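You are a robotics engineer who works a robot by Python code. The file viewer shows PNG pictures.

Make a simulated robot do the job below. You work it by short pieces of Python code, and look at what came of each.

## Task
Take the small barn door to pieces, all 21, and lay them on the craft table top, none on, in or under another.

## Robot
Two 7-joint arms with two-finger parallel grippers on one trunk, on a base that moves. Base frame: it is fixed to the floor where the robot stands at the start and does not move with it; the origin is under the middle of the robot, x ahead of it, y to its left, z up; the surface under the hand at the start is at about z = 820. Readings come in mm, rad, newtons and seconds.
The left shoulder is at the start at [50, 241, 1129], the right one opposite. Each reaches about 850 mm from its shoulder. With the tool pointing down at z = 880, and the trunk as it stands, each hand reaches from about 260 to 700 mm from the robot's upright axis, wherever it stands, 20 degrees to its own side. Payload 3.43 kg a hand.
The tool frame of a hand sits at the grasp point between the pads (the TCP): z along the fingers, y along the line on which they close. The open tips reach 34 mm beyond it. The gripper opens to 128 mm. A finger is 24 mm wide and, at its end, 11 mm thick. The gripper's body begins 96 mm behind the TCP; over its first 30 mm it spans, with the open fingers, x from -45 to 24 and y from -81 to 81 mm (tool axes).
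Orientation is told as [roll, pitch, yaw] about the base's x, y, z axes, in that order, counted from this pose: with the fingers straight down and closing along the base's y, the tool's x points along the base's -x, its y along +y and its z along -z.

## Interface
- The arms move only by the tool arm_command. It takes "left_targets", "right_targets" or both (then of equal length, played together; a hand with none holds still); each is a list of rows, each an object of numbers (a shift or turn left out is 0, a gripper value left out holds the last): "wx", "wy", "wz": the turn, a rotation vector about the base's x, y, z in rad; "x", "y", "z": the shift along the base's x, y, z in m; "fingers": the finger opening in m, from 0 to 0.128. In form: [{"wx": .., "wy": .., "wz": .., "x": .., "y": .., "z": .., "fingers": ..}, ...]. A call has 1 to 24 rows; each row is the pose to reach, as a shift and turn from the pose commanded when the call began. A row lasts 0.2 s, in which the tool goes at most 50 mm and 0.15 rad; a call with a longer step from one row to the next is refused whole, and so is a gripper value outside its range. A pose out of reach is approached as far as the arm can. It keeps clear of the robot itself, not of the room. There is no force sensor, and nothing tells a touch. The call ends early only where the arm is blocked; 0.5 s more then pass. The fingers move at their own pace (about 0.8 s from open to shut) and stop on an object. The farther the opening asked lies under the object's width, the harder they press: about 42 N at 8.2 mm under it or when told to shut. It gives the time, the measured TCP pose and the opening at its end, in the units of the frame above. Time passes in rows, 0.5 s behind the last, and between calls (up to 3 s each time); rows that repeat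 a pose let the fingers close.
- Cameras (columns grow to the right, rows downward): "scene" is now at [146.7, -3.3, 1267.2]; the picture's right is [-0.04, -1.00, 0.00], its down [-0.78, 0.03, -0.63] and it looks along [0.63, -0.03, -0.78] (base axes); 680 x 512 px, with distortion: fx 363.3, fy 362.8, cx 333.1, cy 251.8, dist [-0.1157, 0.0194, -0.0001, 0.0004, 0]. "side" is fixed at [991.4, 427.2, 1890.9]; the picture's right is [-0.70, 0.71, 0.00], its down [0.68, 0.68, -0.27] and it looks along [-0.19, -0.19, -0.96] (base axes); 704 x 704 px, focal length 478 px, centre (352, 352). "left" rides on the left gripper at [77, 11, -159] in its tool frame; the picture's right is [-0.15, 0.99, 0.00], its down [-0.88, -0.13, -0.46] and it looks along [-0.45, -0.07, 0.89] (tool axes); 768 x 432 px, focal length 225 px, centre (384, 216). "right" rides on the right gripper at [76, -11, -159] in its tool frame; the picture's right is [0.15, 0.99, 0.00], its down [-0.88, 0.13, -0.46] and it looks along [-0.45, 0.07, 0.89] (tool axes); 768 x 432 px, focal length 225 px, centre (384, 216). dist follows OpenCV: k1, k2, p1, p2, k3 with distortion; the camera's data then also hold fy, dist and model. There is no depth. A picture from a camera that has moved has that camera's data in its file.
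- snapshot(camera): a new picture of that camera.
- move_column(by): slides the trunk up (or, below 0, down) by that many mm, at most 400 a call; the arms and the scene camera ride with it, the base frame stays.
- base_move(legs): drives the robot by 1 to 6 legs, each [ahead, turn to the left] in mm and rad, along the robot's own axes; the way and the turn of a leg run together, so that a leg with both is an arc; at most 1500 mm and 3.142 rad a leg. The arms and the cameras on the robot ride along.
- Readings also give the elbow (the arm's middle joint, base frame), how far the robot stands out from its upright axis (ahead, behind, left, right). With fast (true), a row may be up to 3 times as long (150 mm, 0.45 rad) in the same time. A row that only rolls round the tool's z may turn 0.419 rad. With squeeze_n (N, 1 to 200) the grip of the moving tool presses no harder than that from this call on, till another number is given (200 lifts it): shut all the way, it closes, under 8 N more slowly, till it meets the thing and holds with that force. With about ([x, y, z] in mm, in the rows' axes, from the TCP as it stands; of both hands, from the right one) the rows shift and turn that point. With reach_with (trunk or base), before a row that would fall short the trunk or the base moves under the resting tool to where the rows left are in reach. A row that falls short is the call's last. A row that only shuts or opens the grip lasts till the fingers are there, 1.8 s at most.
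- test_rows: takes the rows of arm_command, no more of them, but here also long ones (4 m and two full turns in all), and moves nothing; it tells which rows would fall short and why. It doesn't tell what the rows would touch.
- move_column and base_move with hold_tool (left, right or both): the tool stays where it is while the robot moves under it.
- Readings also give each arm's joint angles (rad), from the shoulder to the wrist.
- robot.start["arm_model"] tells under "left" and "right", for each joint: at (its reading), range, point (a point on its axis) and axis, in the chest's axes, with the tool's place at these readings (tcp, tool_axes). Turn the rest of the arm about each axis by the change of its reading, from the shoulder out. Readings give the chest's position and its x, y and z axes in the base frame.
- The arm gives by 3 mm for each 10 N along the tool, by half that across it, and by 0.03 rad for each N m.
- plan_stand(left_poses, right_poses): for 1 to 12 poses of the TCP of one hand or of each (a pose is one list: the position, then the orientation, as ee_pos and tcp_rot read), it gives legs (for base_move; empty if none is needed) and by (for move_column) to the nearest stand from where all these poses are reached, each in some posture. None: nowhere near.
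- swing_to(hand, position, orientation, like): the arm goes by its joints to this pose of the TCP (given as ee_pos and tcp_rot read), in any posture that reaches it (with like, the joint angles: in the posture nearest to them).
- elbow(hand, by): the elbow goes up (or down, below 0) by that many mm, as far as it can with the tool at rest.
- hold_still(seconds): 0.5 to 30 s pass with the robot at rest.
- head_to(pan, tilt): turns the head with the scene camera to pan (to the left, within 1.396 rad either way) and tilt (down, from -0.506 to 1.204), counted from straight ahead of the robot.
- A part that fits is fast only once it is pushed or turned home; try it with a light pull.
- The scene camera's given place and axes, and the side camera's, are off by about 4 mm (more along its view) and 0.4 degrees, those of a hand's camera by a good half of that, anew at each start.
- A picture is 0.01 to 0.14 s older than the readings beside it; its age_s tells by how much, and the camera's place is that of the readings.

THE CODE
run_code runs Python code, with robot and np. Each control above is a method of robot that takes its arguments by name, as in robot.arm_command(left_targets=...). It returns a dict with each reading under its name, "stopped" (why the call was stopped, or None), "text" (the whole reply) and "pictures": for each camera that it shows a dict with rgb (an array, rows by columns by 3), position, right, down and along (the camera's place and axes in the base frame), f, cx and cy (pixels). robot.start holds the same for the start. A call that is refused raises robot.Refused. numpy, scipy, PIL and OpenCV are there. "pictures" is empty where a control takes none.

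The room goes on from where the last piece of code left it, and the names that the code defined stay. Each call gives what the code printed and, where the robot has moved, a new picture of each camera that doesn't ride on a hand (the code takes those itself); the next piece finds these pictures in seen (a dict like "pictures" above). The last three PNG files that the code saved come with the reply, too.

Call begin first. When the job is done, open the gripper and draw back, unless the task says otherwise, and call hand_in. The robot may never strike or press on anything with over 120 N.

Request:
begin()

```text
The code runs in /workdir/runs/start0.
time: 0.0
left_ee_pos: [516.0, 241.1, 1078.6]
left_tcp_rot: [-0.001, -0.001, 0.0]
left_gripper_width: 128.1
left_joint angles: [1.997, 0.66, -1.641, 1.346, -1.281, 1.829, -2.429]
left_elbow: [282.7, 413.2, 1233.6]
right_ee_pos: [439.8, -42.7, 1128.3]
right_tcp_rot: [0.0, 0.001, 0.0]
right_gripper_width: 128.2
right_joint angles: [1.892, 0.23, -1.243, 1.382, -1.311, 2.011, -1.878]
right_elbow: [336.2, -294.2, 1233.8]
trunk travel left (down, up): [-300.0, 101.0]
robot x, y, heading: [0.2, 0.3, -0.004]
stands out: [564.0, 280.0, 480.0, 362.0]
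chest position: [-0.0, 0.2, 1128.6]
chest axes: [[1.0, 0.0, 0.0], [0.0, 1.0, 0.0], [0.0, 0.0, 1.0]]
head pan, tilt: [-0.044, 0.89]
at 0 s; pictures: scene, side
```

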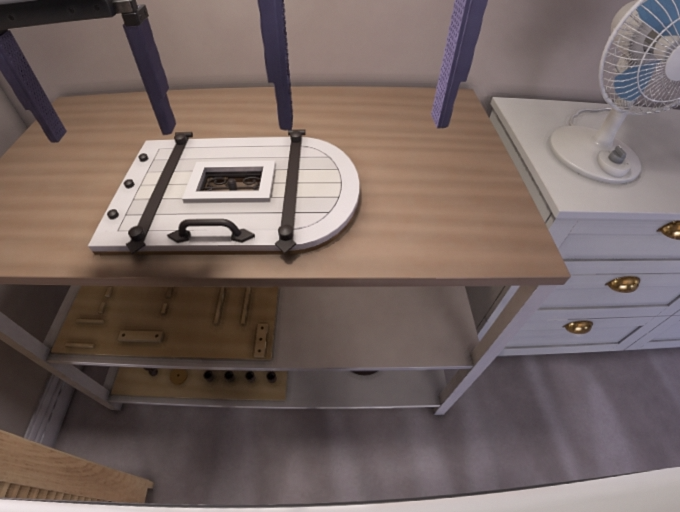

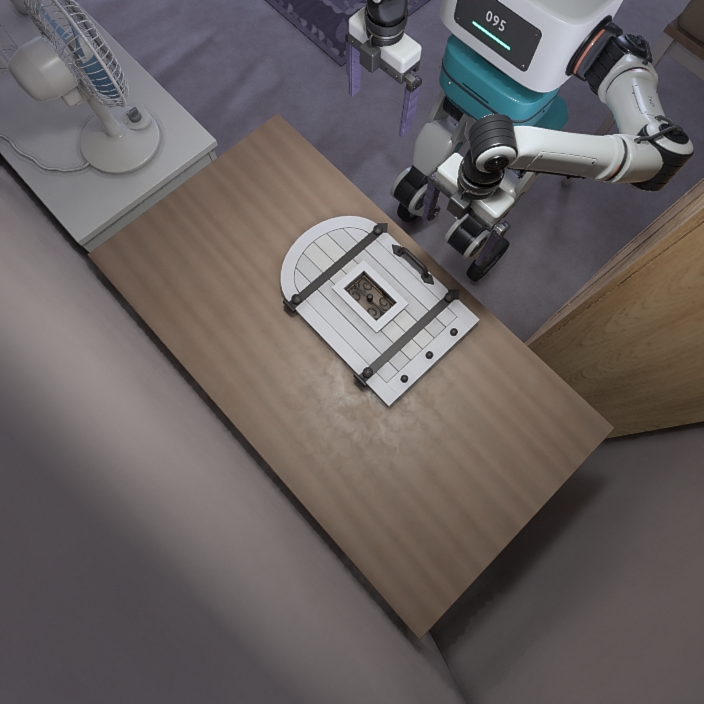

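```python
import cv2, json, time, os
from PIL import Image
print(robot.start.keys())
for k,v in robot.start.items():
    if k not in('pictures','text'): print(k, v)
for k,p in robot.start['pictures'].items():
    print(k, {a:b for a,b in p.items() if a!='rgb'})
def save(img,name,scale=1,box=None):
    if box is not None:
        x0,y0,x1,y1=box; img=img[y0:y1,x0:x1]
    if scale!=1: img=cv2.resize(img,None,fx=scale,fy=scale,interpolation=cv2.INTER_CUBIC)
    Image.fromarray(img).save(name)
P=robot.start['pictures']
save(P['scene']['rgb'],'a.png',4,(70,110,380,280))
save(P['side']['rgb'],'b.png',5,(265,200,495,420))
print(os.getcwd())
```

```text
dict_keys(['stopped', 'text', 'time', 'left_ee_pos', 'left_tcp_rot', 'left_gripper_width', 'left_joint angles', 'left_elbow', 'right_ee_pos', 'right_tcp_rot', 'right_gripper_width', 'right_joint angles', 'right_elbow', 'trunk travel left (down, up)', 'robot x, y, heading', 'stands out', 'chest position', 'chest axes', 'head pan, tilt', 'pictures', 'arm_model'])
stopped None
time 0.0
left_ee_pos [516.0, 241.1, 1078.6]
left_tcp_rot [-0.001, -0.001, 0.0]
left_gripper_width 128.1
left_joint angles [1.997, 0.66, -1.641, 1.346, -1.281, 1.829, -2.429]
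left_elbow [282.7, 413.2, 1233.6]
right_ee_pos [439.8, -42.7, 1128.3]
right_tcp_rot [0.0, 0.001, 0.0]
right_gripper_width 128.2
right_joint angles [1.892, 0.23, -1.243, 1.382, -1.311, 2.011, -1.878]
right_elbow [336.2, -294.2, 1233.8]
trunk travel left (down, up) [-300.0, 101.0]
robot x, y, heading [0.2, 0.3, -0.004]
stands out [564.0, 280.0, 480.0, 362.0]
chest position [-0.0, 0.2, 1128.6]
chest axes [[1.0, 0.0, 0.0], [0.0, 1.0, 0.0], [0.0, 0.0, 1.0]]
head pan, tilt [-0.044, 0.89]
arm_model {'left': {'at': [1.99648, 0.65921, -1.64148, 1.3453, -1.28107, 1.8298, -2.42932], 'range': [[-1.15192, 2.96706], [-0.40143, 2.56563], [-2.56563, 2.56563], [0.03491, 2.51327], [-2.86234, 2.86234], [-2.00713, 2.00713], [-3.00197, 3.00197]], 'point': [[50.0, 176.8, 0.0], [50.0, 241.2, 0.0], [117.0, 298.1, 30.4], [284.9, 415.2, 104.9], [366.6, 370.1, 135.1], [515.8, 241.2, 187.3], [515.8, 241.2, 132.3]], 'axis': [[0.0, -1.0, 0.0], [-0.4129, 0.0, 0.9108], [-0.72, -0.6125, -0.3264], [0.3725, 0.0558, -0.9263], [-0.7317, 0.6316, -0.2562], [0.6535, 0.7569, -0.0001], [0.0, 0.0001, 1.0]], 'slides': [False, False, False, False, False, False, False], 'tcp': [515.8, 241.2, -48.7], 'tool_axes': [[-1.0, -0.0002, 0.0], [-0.0002, 1.0, -0.0001], [0.0, -0.0001, -1.0]]}, 'right': {'at': [1.89194, 0.22951, -1.24198, 1.38265, -1.31144, 2.00992, -1.8778], 'range': [[-1.15192, 2.96706], [-0.40143, 2.56563], [-2.56563, 2.56563], [0.03491, 2.51327], [-2.86234, 2.86234], [-2.00713, 2.00713], [-3.00197, 3.00197]], 'point': [[50.0, -176.7, 0.0], [50.0, -241.1, 0.0], [135.9, -262.3, 28.6], [338.5, -293.3, 102.8], [382.5, -218.3, 148.3], [438.3, -42.3, 235.0], [438.3, -42.3, 180.0]], 'axis': [[0.0, -1.0, 0.0], [0.3157, 0.0, -0.9489], [0.924, -0.2275, 0.3074], [-0.3685, -0.3144, 0.8748], [0.2735, 0.8628, 0.4252], [-0.9533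, 0.3021, 0.0001], [-0.0001, 0.0001, -1.0]], 'slides': [False, False, False, False, False, False, False], 'tcp': [438.3, -42.3, -1.0], 'tool_axes': [[-1.0, -0.0002, 0.0001], [-0.0002, 1.0, 0.0001], [-0.0001, 0.0001, -1.0]]}}
scene {'position': array([ 146.7,   -3.3, 1267.2]), 'right': array([-0.0438, -0.999 ,  0.    ]), 'down': array([-0.7766,  0.034 , -0.6291]), 'along': array([ 0.6285, -0.0275, -0.7773]), 'f': 363.3, 'cx': 333.1, 'cy': 251.8, 'fy': 362.8, 'dist': array([-1.157e-01,  1.940e-02, -1.000e-04,  4.000e-04,  0.000e+00]), 'model': 'radial', 'age_s': 0.056}
right {'position': array([ 362.2,  -54.5, 1287.2]), 'right': array([-1.443e-01,  9.895e-01, -8.000e-04]), 'down': array([0.8799, 0.1286, 0.4574]), 'along': array([ 0.4527,  0.0653, -0.8893]), 'f': 225.3, 'cx': 384.0, 'cy': 216.0, 'age_s': 0.052}
left {'position': array([ 440. ,  251.9, 1238.9]), 'right': array([ 1.447e-01,  9.894e-01, -7.000e-04]), 'down': array([ 0.8807, -0.1284,  0.456 ]), 'along': array([ 0.4511, -0.0667, -0.89  ]), 'f': 225.3, 'cx': 384.0, 'cy': 216.0, 'age_s': 0.041}
side {'position': array([ 991.4,  427.2, 1890.9]), 'right': array([-0.705 ,  0.7092,  0.    ]), 'down': array([ 0.6834,  0.6793, -0.2675]), 'along': array([-0.1897, -0.1886, -0.9636]), 'f': 477.8, 'cx': 352.0, 'cy': 352.0, 'age_s': 0.047}
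/workdir/runs/start0
at 0 s; pictures: a.png, b.png
```

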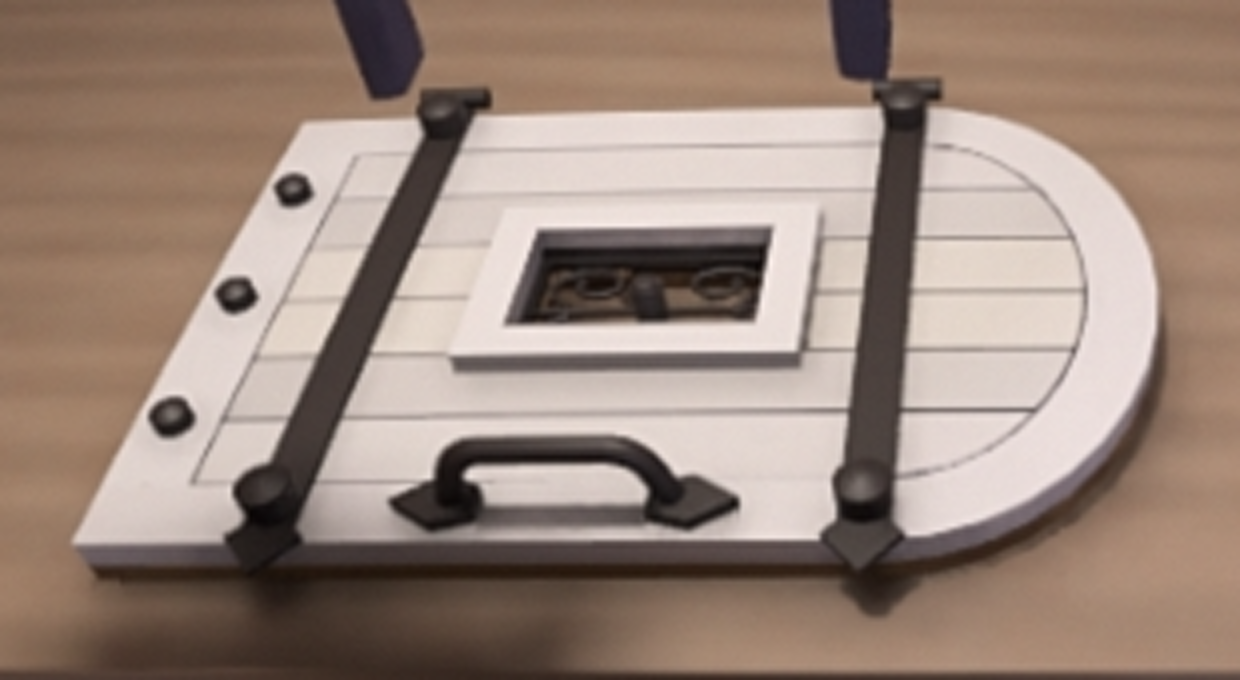

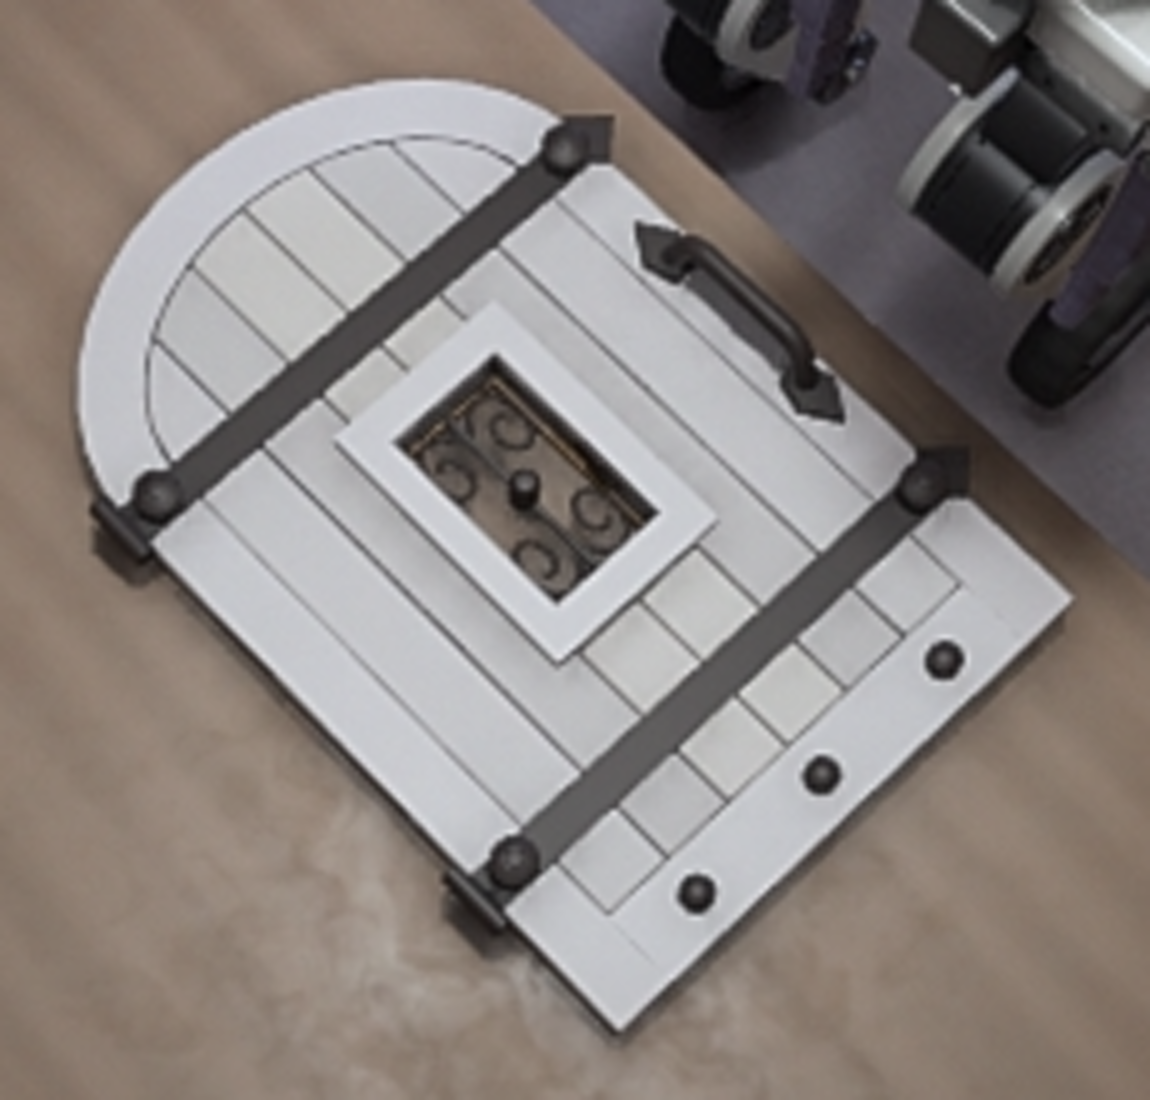

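```python
from scipy.spatial.transform import Rotation as Rot
def ray(p,u,v):
    if 'dist' in p and p.get('dist') is not None:
        K=np.array([[p['f'],0,p['cx']],[0,p.get('fy',p['f']),p['cy']],[0,0,1]])
        x,y=cv2.undistortPointsIter(np.array([[[u,v]]],float),K,np.array(p['dist'],float),None,None,(3,100,1e-9))[0,0]
    else:
        x=(u-p['cx'])/p['f']; y=(v-p['cy'])/p['f']
    d=np.array(p['along'])+x*np.array(p['right'])+y*np.array(p['down'])
    return np.array(p['position'],float), d/np.linalg.norm(d)
def onz(p,u,v,z):
    o,d=ray(p,u,v); return o+d*(z-o[2])/d[2]
def proj(p,X):
    X=np.atleast_2d(np.array(X,float))-np.array(p['position'])
    c=np.stack([X@p['right'],X@p['down'],X@p['along']],1)
    x=c[:,0]/c[:,2]; y=c[:,1]/c[:,2]
    if p.get('dist') is not None:
        k1,k2,p1,p2,k3=p['dist']; r2=x*x+y*y; s=1+k1*r2+k2*r2**2+k3*r2**3
        x,y=x*s+2*p1*x*y+p2*(r2+2*x*x), y*s+p1*(r2+2*y*y)+2*p2*x*y
    return np.stack([x*p['f']+p['cx'],y*p.get('fy',p['f'])+p['cy']],1)
def tri(obs):
    A=np.zeros((3,3));b=np.zeros(3);R=[]
    for p,u,v in obs:
        o,d=ray(p,u,v);M=np.eye(3)-np.outer(d,d);A+=M;b+=M@o;R.append((o,M))
    X=np.linalg.solve(A,b)
    return X,[round(float(np.linalg.norm(M@(X-o))),1) for o,M in R]
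np.set_printoptions(precision=1,suppress=True,linewidth=160)
sc,sd=P['scene'],P['side']
def s1(x,y): return (70+(x+.5)/4-.5,110+(y+.5)/4-.5)
def s2(x,y): return (265+(x+.5)/5-.5,200+(y+.5)/5-.5)
for n,a,b in [('corner near left',(75,543),(1073,597)),('corner far left',(303,123),(620,1030)),('win nl',(450,357),(718,520)),('win nr',(803,352),(497,299)),('win fr',(820,203),(335,438)),('win fl',(505,208),(557,664)),('stud1',(171,412),(944,660)),('stud3',(292,186),(696,892)),('bolt nl',(264,487),(921,482)),('bolt nr',(863,483),(565,150)),('bolt fr',(904,101),(155,496)),('bolt fl',(442,110),(513,862))]:
    print(n,tri([(sc,*s1(*a)),(sd,*s2(*b))]))
print('table',tri([(sc,570,277),(sd,279,114)]))
for uv in [(279,114),(88,252),(421,637),(614,428)]: print(onz(sd,*uv,820))
r=robot.snapshot(camera='left'); print(r.keys()); save(r['pictures']['left']['rgb'],'a.png',2)
r=robot.snapshot(camera='right'); save(r['pictures']['right']['rgb'],'b.png',2)
```

```text
corner near left (array([520.5, 375.5, 842.9]), [0.2, 0.2])
corner far left (array([814.4, 366.8, 841.2]), [1.0, 1.0])
win nl (array([611.5, 234.8, 851.3]), [0.8, 0.8])
win nr (array([604.2,  82.5, 852.1]), [0.1, 0.1])
win fr (array([708.4,  80.3, 852. ]), [1.6, 1.6])
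win fl (array([714.8, 231.3, 852.1]), [1.5, 1.5])
stud1 (array([587.8, 354.3, 848.9]), [0.6, 0.6])
stud3 (array([746.9, 348.5, 848.7]), [1.1, 1.1])
bolt nl (array([533.4, 290.4, 857.9]), [1.4, 1.4])
bolt nr (array([525.5,  52.6, 855.6]), [0.9, 0.9])
bolt fr (array([788.4,  42.7, 854.2]), [1.8, 1.8])
bolt fl (array([796.2, 281.6, 855.5]), [0.7, 0.7])
table (array([ 444.5, -394.8,  815. ]), [0.9, 0.9])
[ 446.6 -392.2  820. ]
[1058.4 -425.4  820. ]
[1102.1  731.4  820. ]
[493.7 755.4 820. ]
dict_keys(['stopped', 'text', 'taken', 'pictures'])
at 0 s; pictures: a.png, b.png
```

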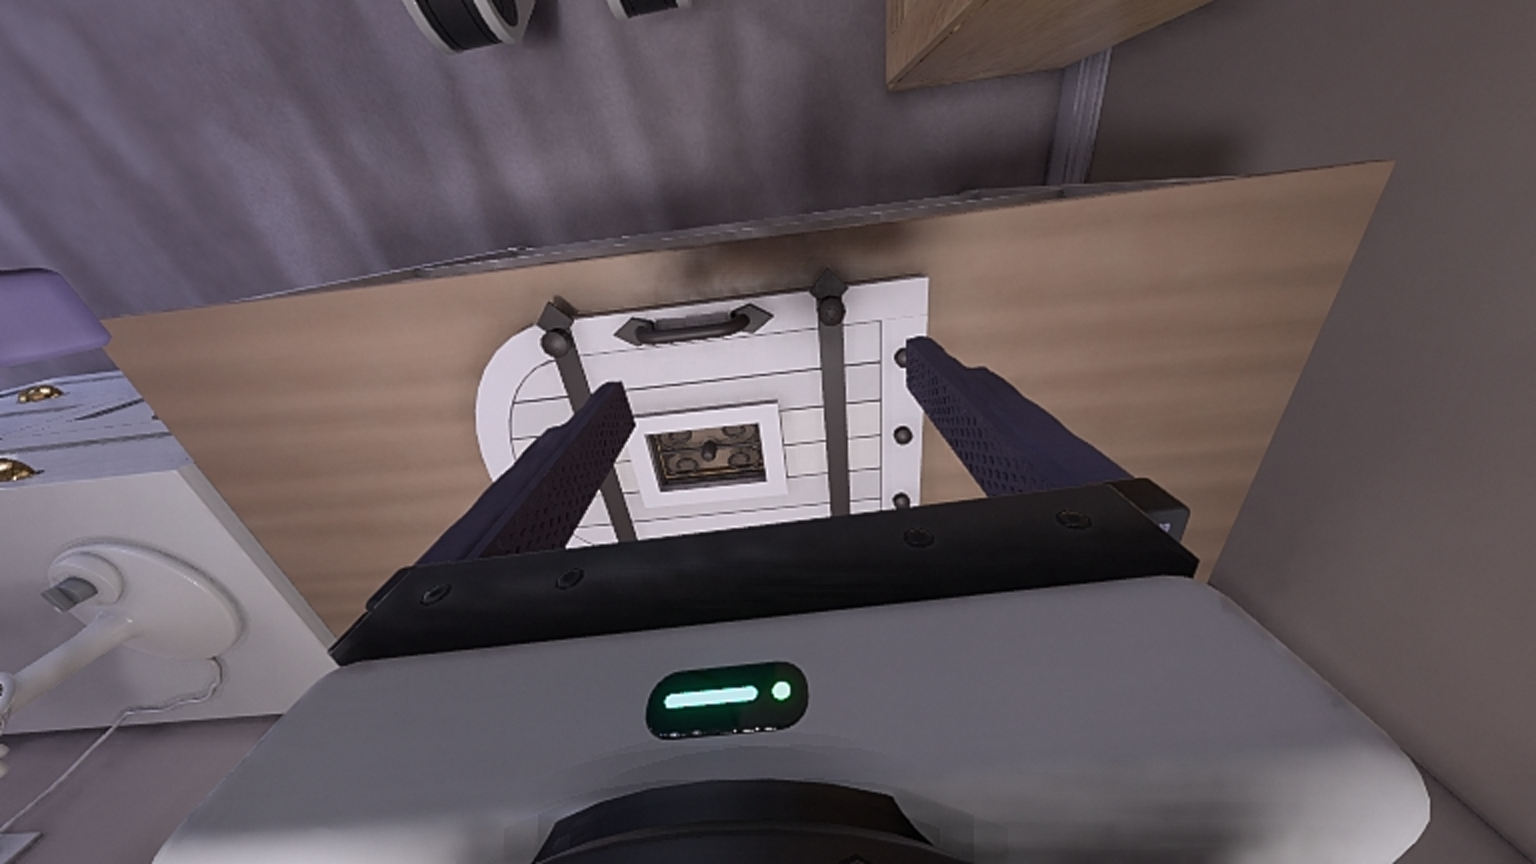

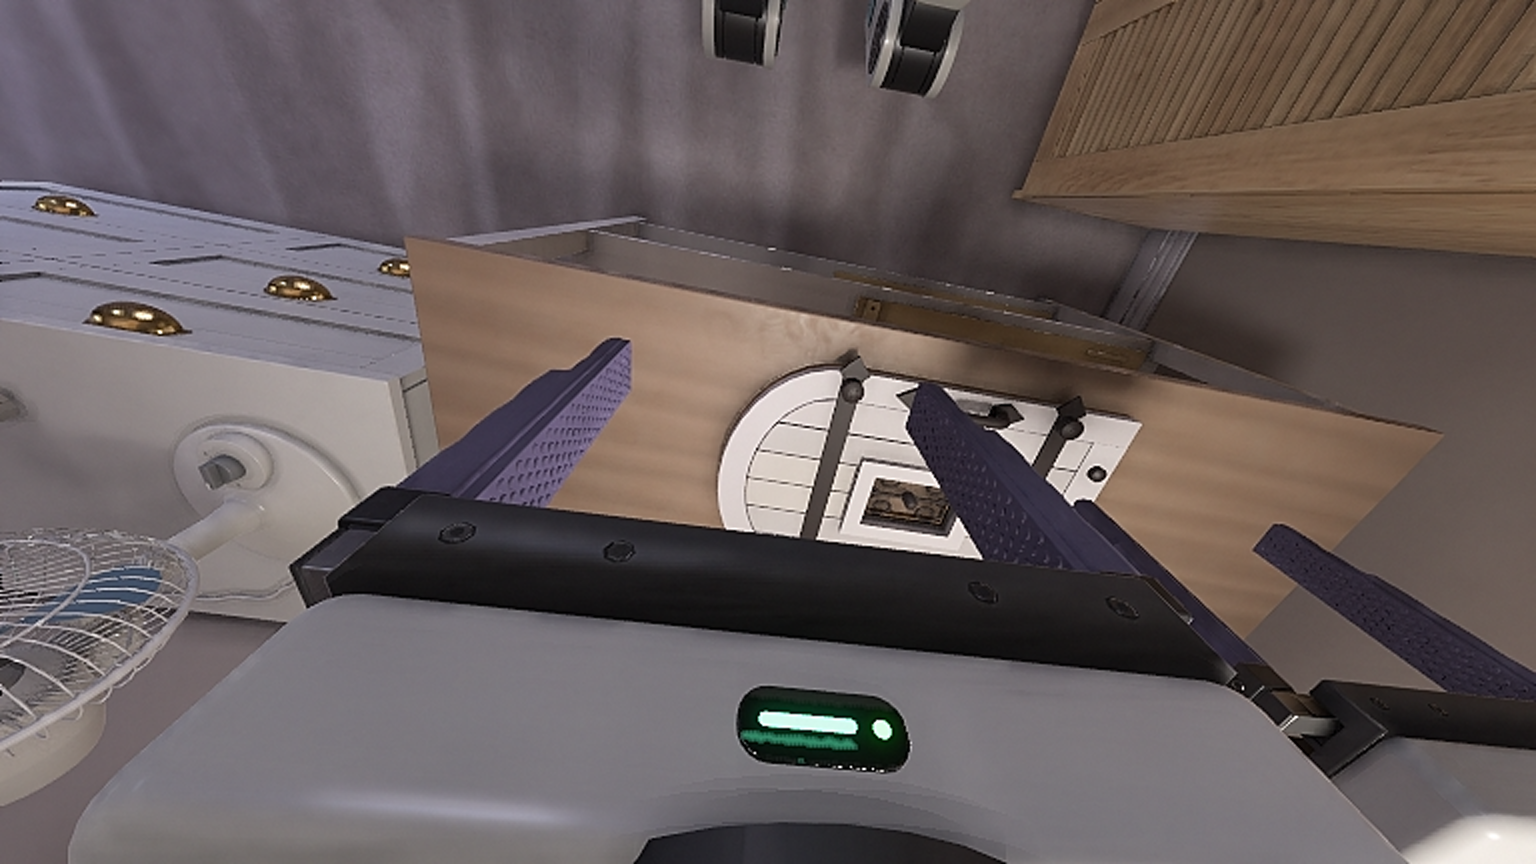

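```python
r=robot.head_to(pan=0.9,tilt=0.6); print(r['text']); 
a=r['pictures'].get('scene') or robot.snapshot(camera='scene')['pictures']['scene']; save(a['rgb'],'a.png',1.5); camL=a
r=robot.head_to(pan=-0.9,tilt=0.6)
b=r['pictures'].get('scene') or robot.snapshot(camera='scene')['pictures']['scene']; save(b['rgb'],'b.png',1.5); camR=b
r=robot.head_to(pan=0,tilt=0.9)
print('wheels',onz(P['left'],232,20,80),onz(P['right'],460,45,80),onz(P['right'],370,30,80))
print('cab corner',tri([(P['left'],444,45),(P['right'],508,98),(sc,153,484)]))
```

```text
time: 1.6
left_ee_pos: [516.0, 241.1, 1078.6]
left_tcp_rot: [-0.001, -0.001, 0.0]
left_gripper_width: 128.1
left_joint angles: [1.997, 0.66, -1.641, 1.346, -1.281, 1.829, -2.429]
left_elbow: [282.7, 413.2, 1233.6]
right_ee_pos: [439.8, -42.7, 1128.3]
right_tcp_rot: [0.0, 0.001, 0.0]
right_gripper_width: 128.2
right_joint angles: [1.892, 0.23, -1.243, 1.382, -1.311, 2.011, -1.878]
right_elbow: [336.2, -294.2, 1233.8]
trunk travel left (down, up): [-300.0, 101.0]
robot x, y, heading: [0.2, 0.3, -0.004]
stands out: [564.0, 280.0, 480.0, 362.0]
chest position: [-0.0, 0.2, 1128.5]
chest axes: [[1.0, 0.0, 0.0], [0.0, 1.0, 0.0], [0.0, 0.0, 1.0]]
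head pan, tilt: [0.899, 0.602]
wheels [  68.2 -309.    80. ] [104.7 239.8  80. ] [ 109.9 -152.    80. ]
cab corner (array([264.2, 540.5,  36.9]), [3.1, 5.3, 4.1])
at 5 s; pictures: scene, side, a.png, b.png
```

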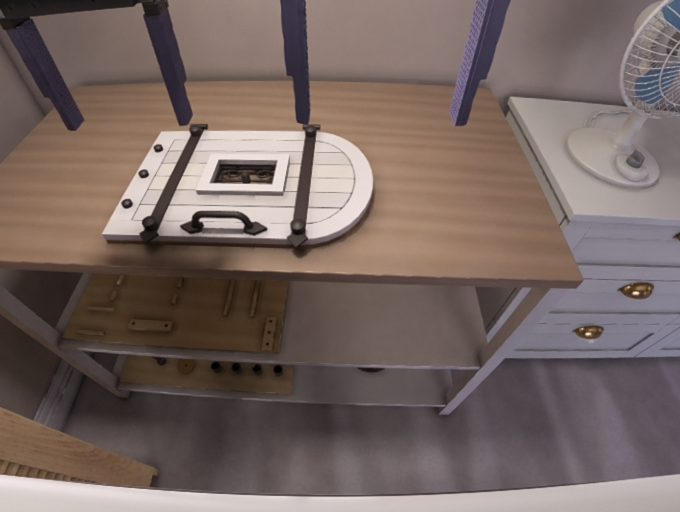

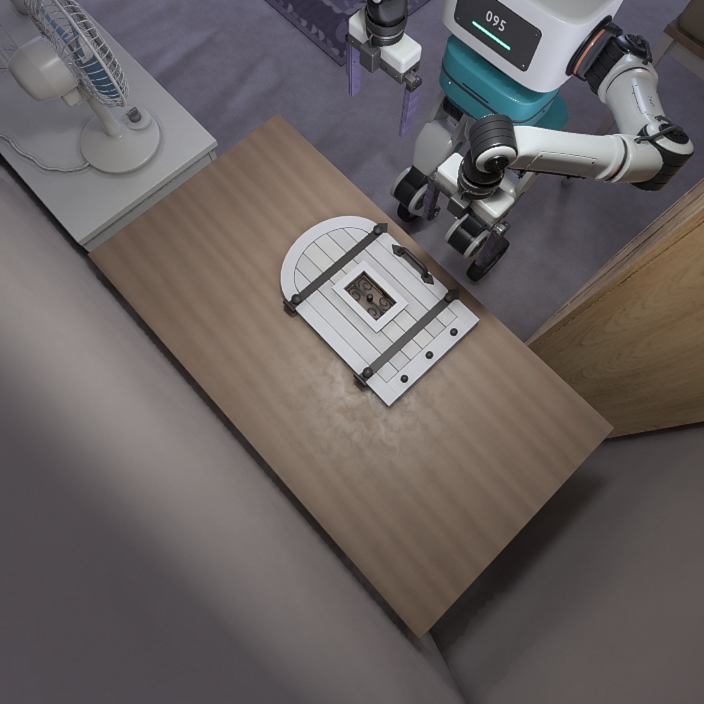

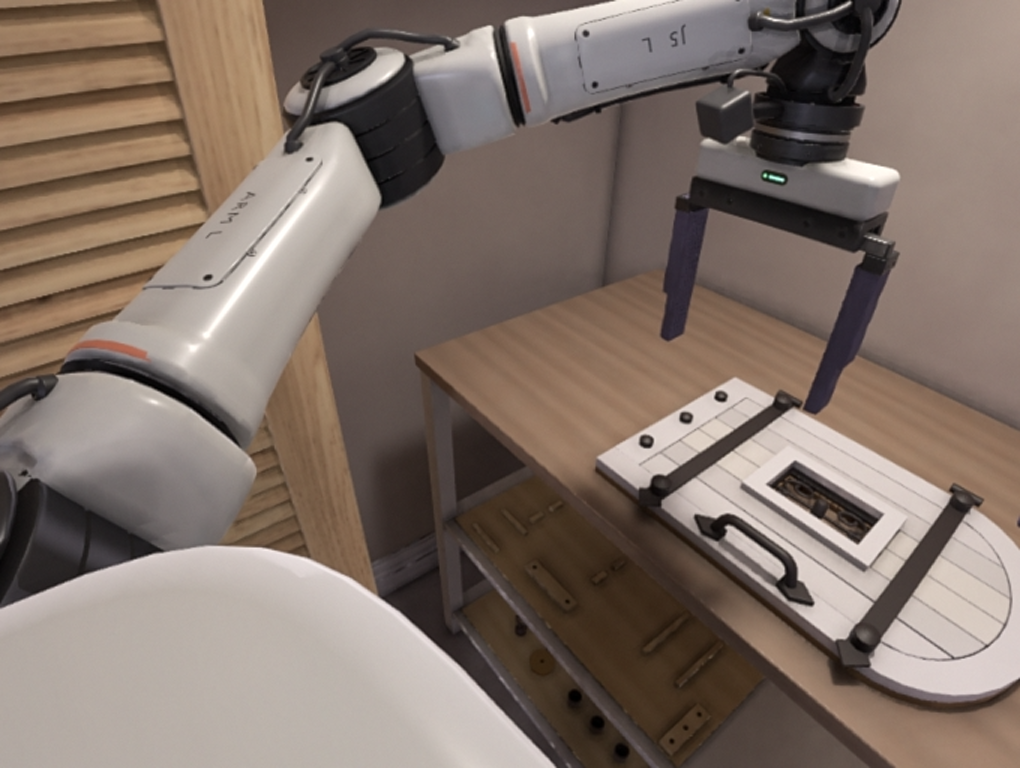

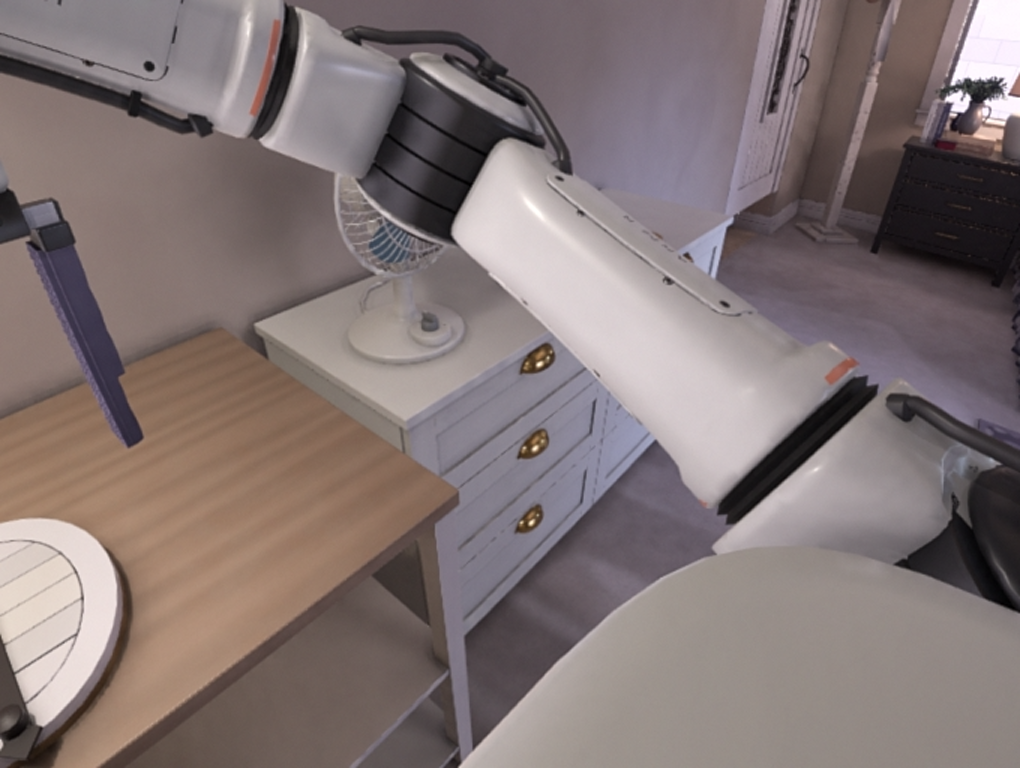

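```python
R0=np.diag([-1.,1,-1])
def RR(roll=0,pitch=0,yaw=0): return Rot.from_euler('xyz',[roll,pitch,yaw]).as_matrix()@R0
def rpy(R): return Rot.from_matrix(R@R0).as_euler('xyz')
S={}; CMD={}; FING={'left':0.128,'right':0.128}
def upd(r,sync=()):
    for k,v in r.items():
        if k not in('pictures','text'): S[k]=v
    for h in sync: CMD[h]=meas(h)
    return r
def meas(h): return np.array(S[h+'_ee_pos'],float),RR(*S[h+'_tcp_rot'])
def st(h):
    return f"{h}: pos {S[h+'_ee_pos']} rot {S[h+'_tcp_rot']} w {S[h+'_gripper_width']} elbow {S[h+'_elbow']} q {np.round(S[h+'_joint angles'],2).tolist()} t {S['time']} stop {S['stopped']}"
def mkrows(h,wps,step=40,astep=0.12):
    # wps: list of (pos,R,fingers or None[,step]) absolute
    p0,Rs=CMD[h]; rows=[]; pc,Rc=p0,Rs; poses=[]
    for w in wps:
        p,R,f=w[:3]; s=w[3] if len(w)>3 else step
        p=pc if p is None else np.array(p,float); R=Rc if R is None else R
        rv=Rot.from_matrix(R@Rc.T).as_rotvec()
        n=max(1,int(np.ceil(np.linalg.norm(p-pc)/s-1e-6)),int(np.ceil(np.linalg.norm(rv)/astep-1e-6)))
        for i in range(1,n+1):
            poses.append((pc+(p-pc)*i/n,Rot.from_rotvec(rv*i/n).as_matrix()@Rc,f))
        pc,Rc=p,R
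    return poses
def torows(h,poses):
    p0,Rs=CMD[h]; rows=[]
    for p,R,f in poses:
        d=(p-p0)/1000; w=Rot.from_matrix(R@Rs.T).as_rotvec()
        row=dict(x=float(d[0]),y=float(d[1]),z=float(d[2]),wx=float(w[0]),wy=float(w[1]),wz=float(w[2]))
        if f is not None: row['fingers']=float(f)/1000
        rows.append(row)
    return rows
class Stop(Exception): pass
LAST={}
def path(h,wps,step=40,astep=0.12,strict=True,**kw):
    poses=mkrows(h,wps,step,astep)
    for i in range(0,len(poses),24):
        ch=poses[i:i+24]
        r=upd(robot.arm_command(**{h+'_targets':torows(h,ch)},**kw)); LAST['r']=r
        CMD[h]=(ch[-1][0],ch[-1][1])
        err=np.linalg.norm(meas(h)[0]-CMD[h][0])
        if r['stopped'] or 'short' in r['text']:
            print('!!',r['text']); CMD[h]=meas(h)
            if strict: raise Stop(r['stopped'])
            return r
    return r
def go(h,p=None,R=None,f=None,step=40,**kw): return path(h,[(p,R,f)],step=step,**kw)
def rel(h,d,f=None,step=40,**kw): return go(h,CMD[h][0]+np.array(d,float),None,f,step,**kw)
def grip(h,f,**kw):
    r=path(h,[(None,None,f)],**kw); return S[h+'_gripper_width']
def snap(c): return robot.snapshot(camera=c)['pictures'][c]
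def test(h,wps):
    p0,Rs=CMD[h]
    return robot.test_rows(**{h+'_targets':torows(h,[(np.array(p,float),R,None) for p,R in wps])})['text']
r=upd(robot.base_move(legs=[[200,0]]),('left','right')); print(r['text'])
```

```text
time: 11.4
left_ee_pos: [699.2, 240.3, 1079.0]
left_tcp_rot: [-0.001, -0.001, -0.002]
left_gripper_width: 128.1
left_joint angles: [1.997, 0.66, -1.641, 1.346, -1.281, 1.829, -2.429]
left_elbow: [468.9, 413.2, 1235.6]
right_ee_pos: [621.3, -43.8, 1127.7]
right_tcp_rot: [0.0, 0.001, -0.002]
right_gripper_width: 128.2
right_joint angles: [1.892, 0.23, -1.243, 1.382, -1.311, 2.011, -1.878]
right_elbow: [520.7, -293.9, 1229.4]
trunk travel left (down, up): [-300.0, 101.0]
robot x, y, heading: [183.5, 1.3, -0.002]
stands out: [564.0, 280.0, 480.0, 362.0]
chest position: [182.6, 1.9, 1127.9]
chest axes: [[1.0, -0.0023, 0.0], [0.0023, 1.0, 0.0], [0.0, 0.0, 1.0]]
head pan, tilt: [-0.002, 0.901]
stopped in leg 1: the robot was blocked (the scanner: something stands in the base's way); the commanded pose is now the measured one
at 11 s; pictures: scene, side
```

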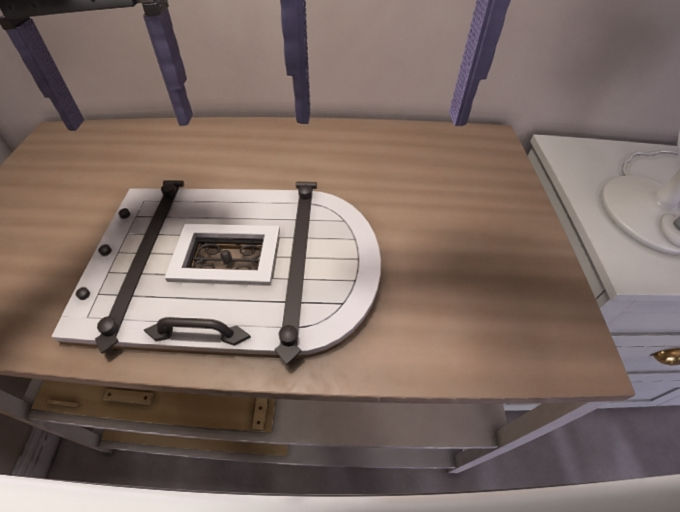

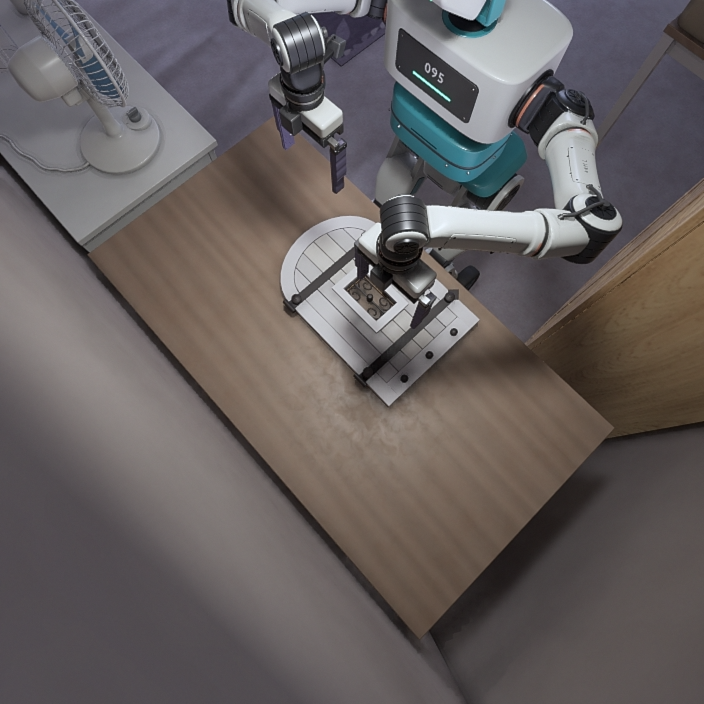

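```python
S0=dict(seen)
V={}
go('left',[620,330,940],RR()); print(st('left'))
V['l1']=snap('left'); save(V['l1']['rgb'],'a.png',3,(150,0,650,300))
go('left',[760,320,930],RR()); print(st('left'))
V['l2']=snap('left'); save(V['l2']['rgb'],'b.png',3,(150,0,650,300))
go('left',[690,170,930],RR()); print(st('left'))
V['l3']=snap('left'); save(V['l3']['rgb'],'c.png',3,(150,0,650,300))
```

```text
left: pos [619.7, 328.8, 940.0] rot [0.0, 0.0, -0.004] w 128.1 elbow [381.6, 512.8, 1165.5] q [1.81, 1.13, -1.72, 1.85, -1.46, 1.6, -2.42] t 13.0 stop None
left: pos [759.2, 319.8, 929.9] rot [0.0, 0.004, -0.004] w 128.1 elbow [479.6, 429.1, 1165.6] q [1.72, 0.71, -1.73, 1.15, -1.44, 1.57, -2.71] t 14.3 stop None
left: pos [690.3, 172.6, 932.9] rot [0.002, -0.002, -0.002] w 128.1 elbow [496.0, 402.6, 1179.4] q [1.77, 0.61, -1.73, 1.55, -1.41, 1.53, -2.21] t 15.8 stop None
at 16 s; pictures: scene, side, a.png, b.png, c.png
```

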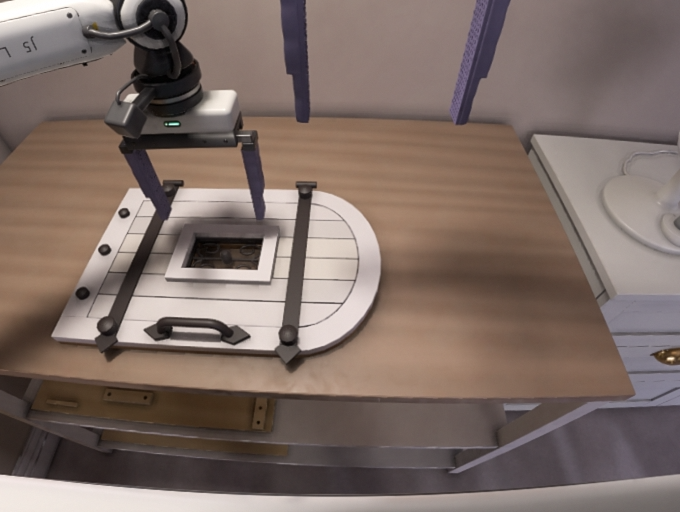

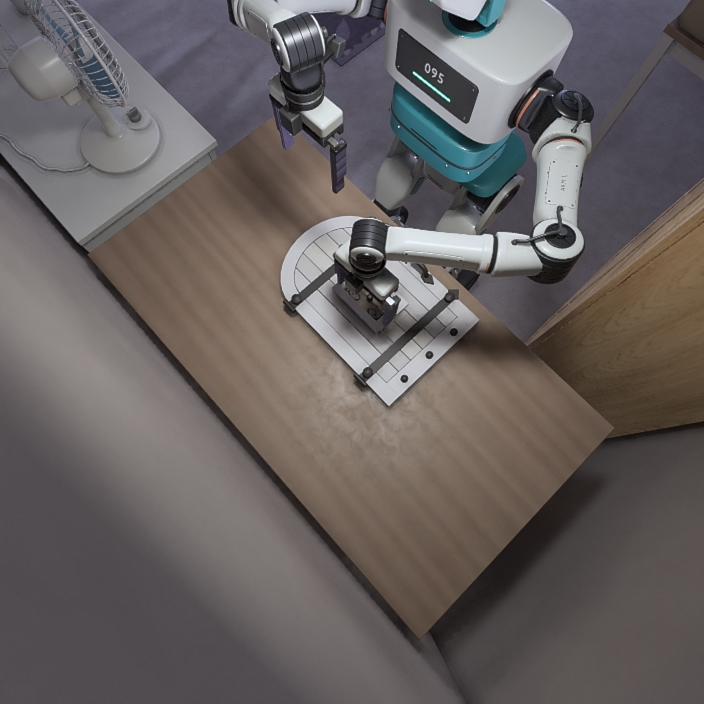

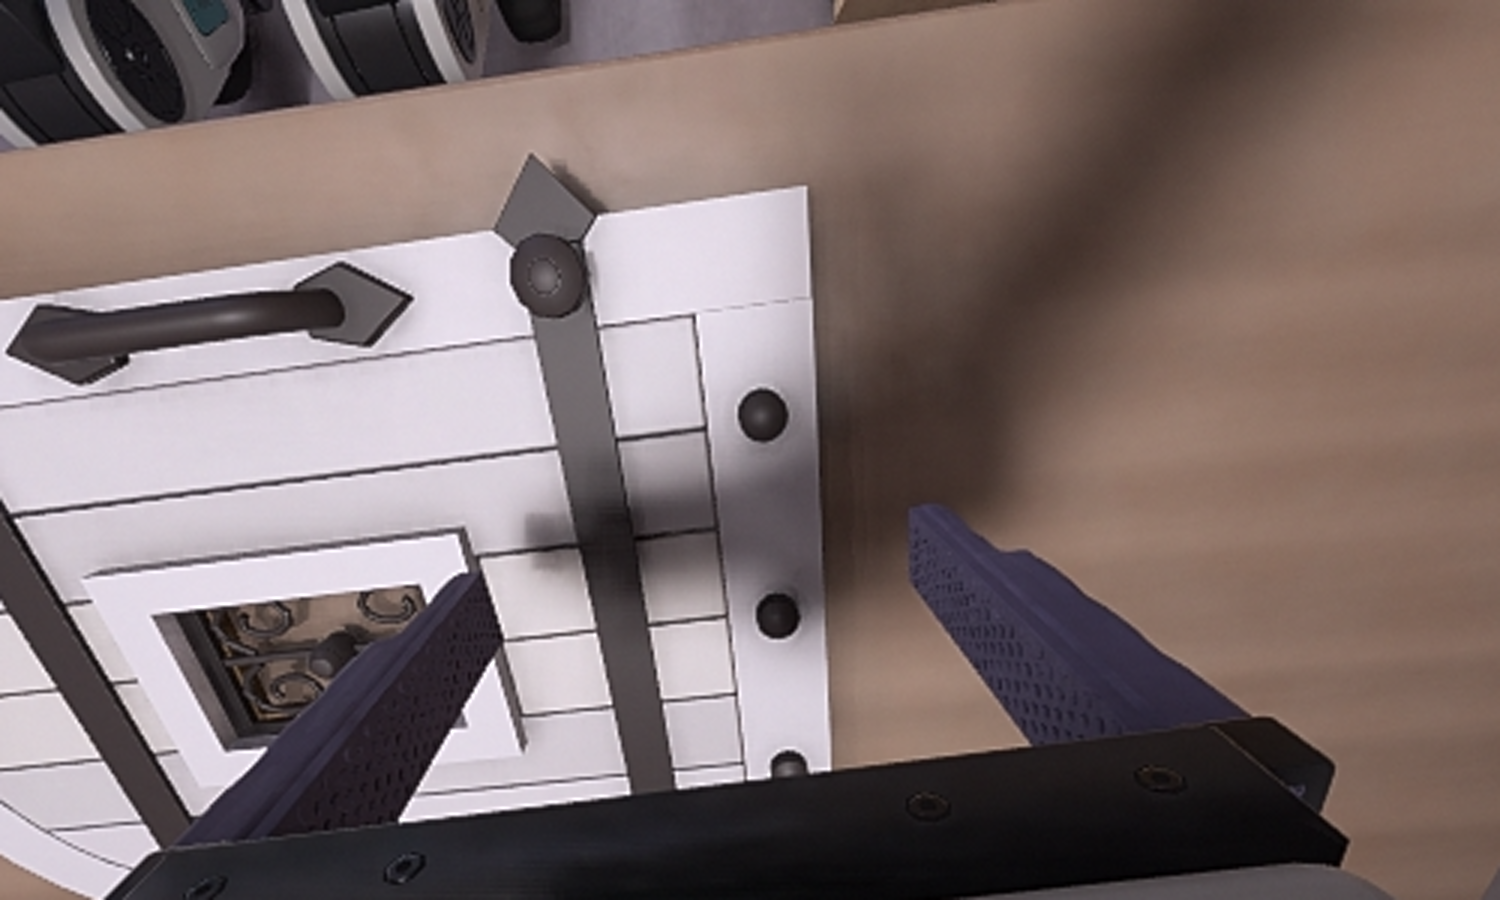

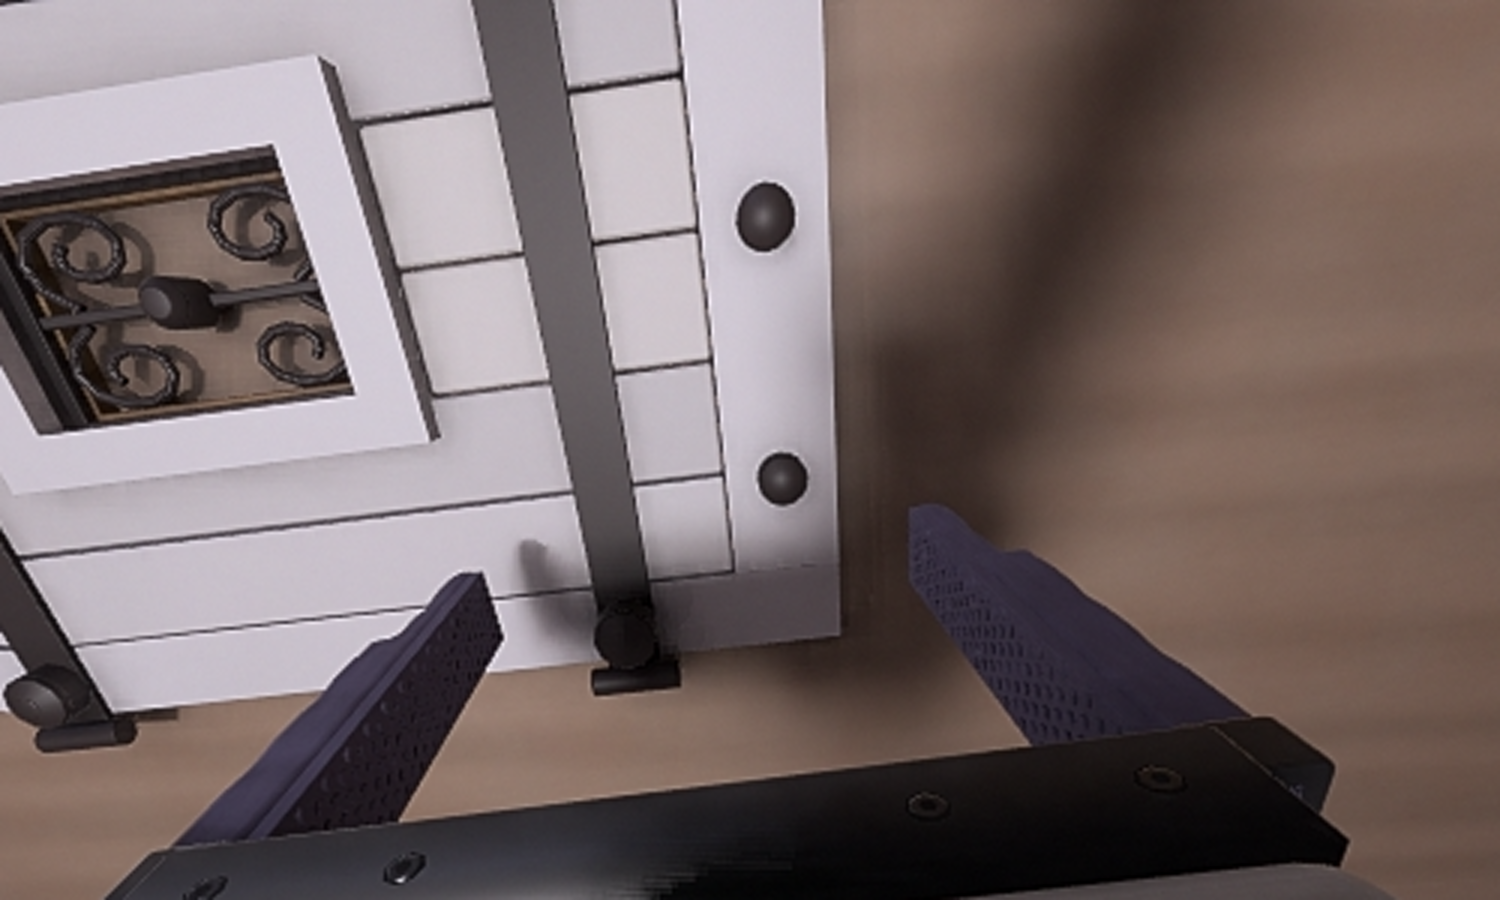

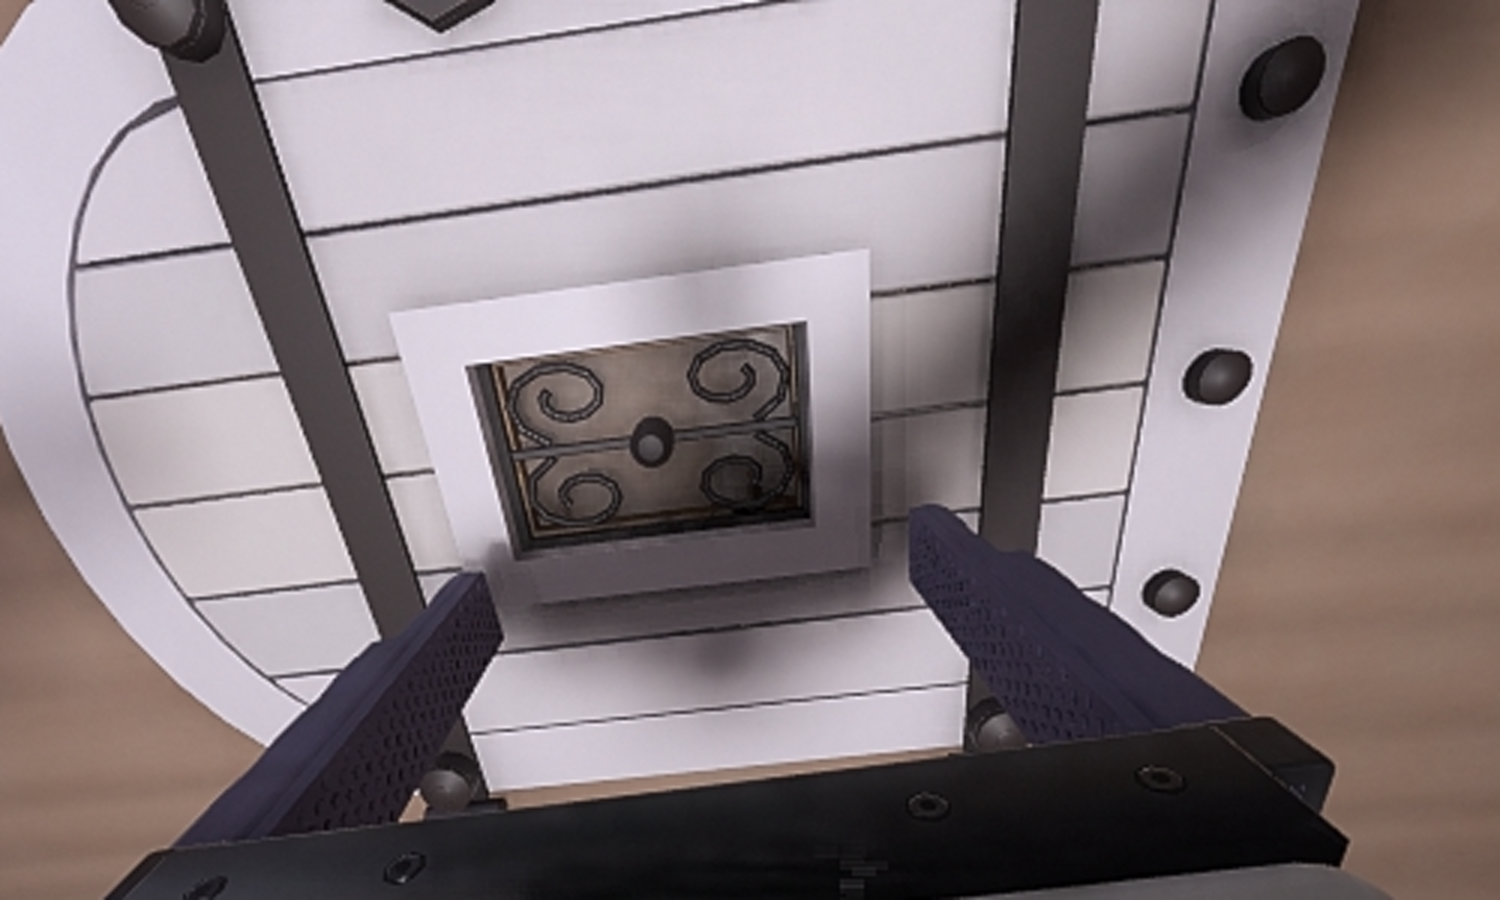

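```python
def c3(x,y,box=(150,0),s=3): return (box[0]+(x+.5)/s-.5,box[1]+(y+.5)/s-.5)
l1,l2,l3=V['l1'],V['l2'],V['l3']
for n,o in [('stud1',[(l1,763,414),(l3,1290,75)]),('stud2',[(l1,777,615),(l2,766,216),(l3,1222,376)]),('stud3',[(l2,783,478),(l3,1173,593)]),
 ('win nl',[(l1,457,533),(l2,318,56),(l3,868,249)]),('win fl',[(l1,519,750),(l2,430,441),(l3,871,567)]),('win nr',[(l1,84,579),(l3,389,314)]),
 ('plank12',[(l1,705,429),(l3,1193,108)]),('plank23',[(l1,716,530),(l2,682,75),(l3,1167,258)]),('plank34',[(l1,725,617),(l2,697,231),(l3,1145,384)]),('plank45',[(l1,735,695),(l2,711,361),(l3,1128,492)]),('knob',[(l2,162,298),(l3,651,446)])]:
    print(n,tri([(p,*c3(x,y)) for p,x,y in o]))
def ortho(p,z,x0,x1,y0,y1,s=4,grid=20,name=None,marks=()):
    # top view: up = +x, left = +y
    xs=x1-(np.arange(int((x1-x0)*s))+.5)/s; ys=y1-(np.arange(int((y1-y0)*s))+.5)/s
    X,Y=np.meshgrid(xs,ys,indexing='ij')
    uv=proj(p,np.stack([X.ravel(),Y.ravel(),np.full(X.size,z)],1)).reshape(*X.shape,2).astype(np.float32)
    im=cv2.remap(p['rgb'],uv[...,0],uv[...,1],cv2.INTER_CUBIC)
    im=np.ascontiguousarray(im)
    if grid:
        ov=im.copy()
        for x in range(int(np.ceil(x0/grid))*grid,int(x1)+1,grid):
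            r=int(round((x1-x)*s)); cv2.line(ov,(0,r),(im.shape[1],r),(0,200,255),1)
        for y in range(int(np.ceil(y0/grid))*grid,int(y1)+1,grid):
            c=int(round((y1-y)*s)); cv2.line(ov,(c,0),(c,im.shape[0]),(0,200,255),1)
        im=cv2.addWeighted(im,0.7,ov,0.3,0)
        for x in range(int(np.ceil(x0/grid))*grid,int(x1)+1,grid):
            cv2.putText(im,str(x),(2,int((x1-x)*s)-2),0,0.42,(255,255,0),1,cv2.LINE_AA)
        for y in range(int(np.ceil(y0/grid))*grid,int(y1)+1,grid):
            cv2.putText(im,str(y),(int((y1-y)*s)+2,12),0,0.42,(255,255,0),1,cv2.LINE_AA)
    for m in marks:
        cv2.drawMarker(im,(int(round((y1-m[1])*s)),int(round((x1-m[0])*s))),(255,0,0),cv2.MARKER_CROSS,12,1)
    if name: Image.fromarray(im).save(name)
    return im
ortho(l3,842,490,840,-70,400,3,name='a.png');
ortho(l1,842,490,740,100,400,4,name='b.png');
```

```text
stud1 (array([582.3, 357. , 845.1]), [0.1, 0.1])
stud2 (array([662.6, 354.8, 843.7]), [0.6, 0.6, 0.2])
stud3 (array([743.7, 352.9, 842. ]), [0.2, 0.2])
win nl (array([607.5, 236. , 848.6]), [0.2, 0.4, 0.2])
win fl (array([711.1, 232.5, 848.4]), [1.4, 0.4, 1.2])
win nr (array([603.4,  84.1, 849.5]), [0.5, 0.5])
plank12 (array([585.4, 335.4, 838. ]), [0.1, 0.1])
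plank23 (array([624.2, 334.6, 837.9]), [0.6, 0.9, 0.4])
plank34 (array([662.8, 333.1, 837.5]), [0.6, 0.7, 0.2])
plank45 (array([701.2, 332.2, 838.1]), [0.5, 0.5, 0.3])
knob (array([656.3, 158.5, 841.8]), [0.8, 0.8])
at 16 s; pictures: a.png, b.png
```

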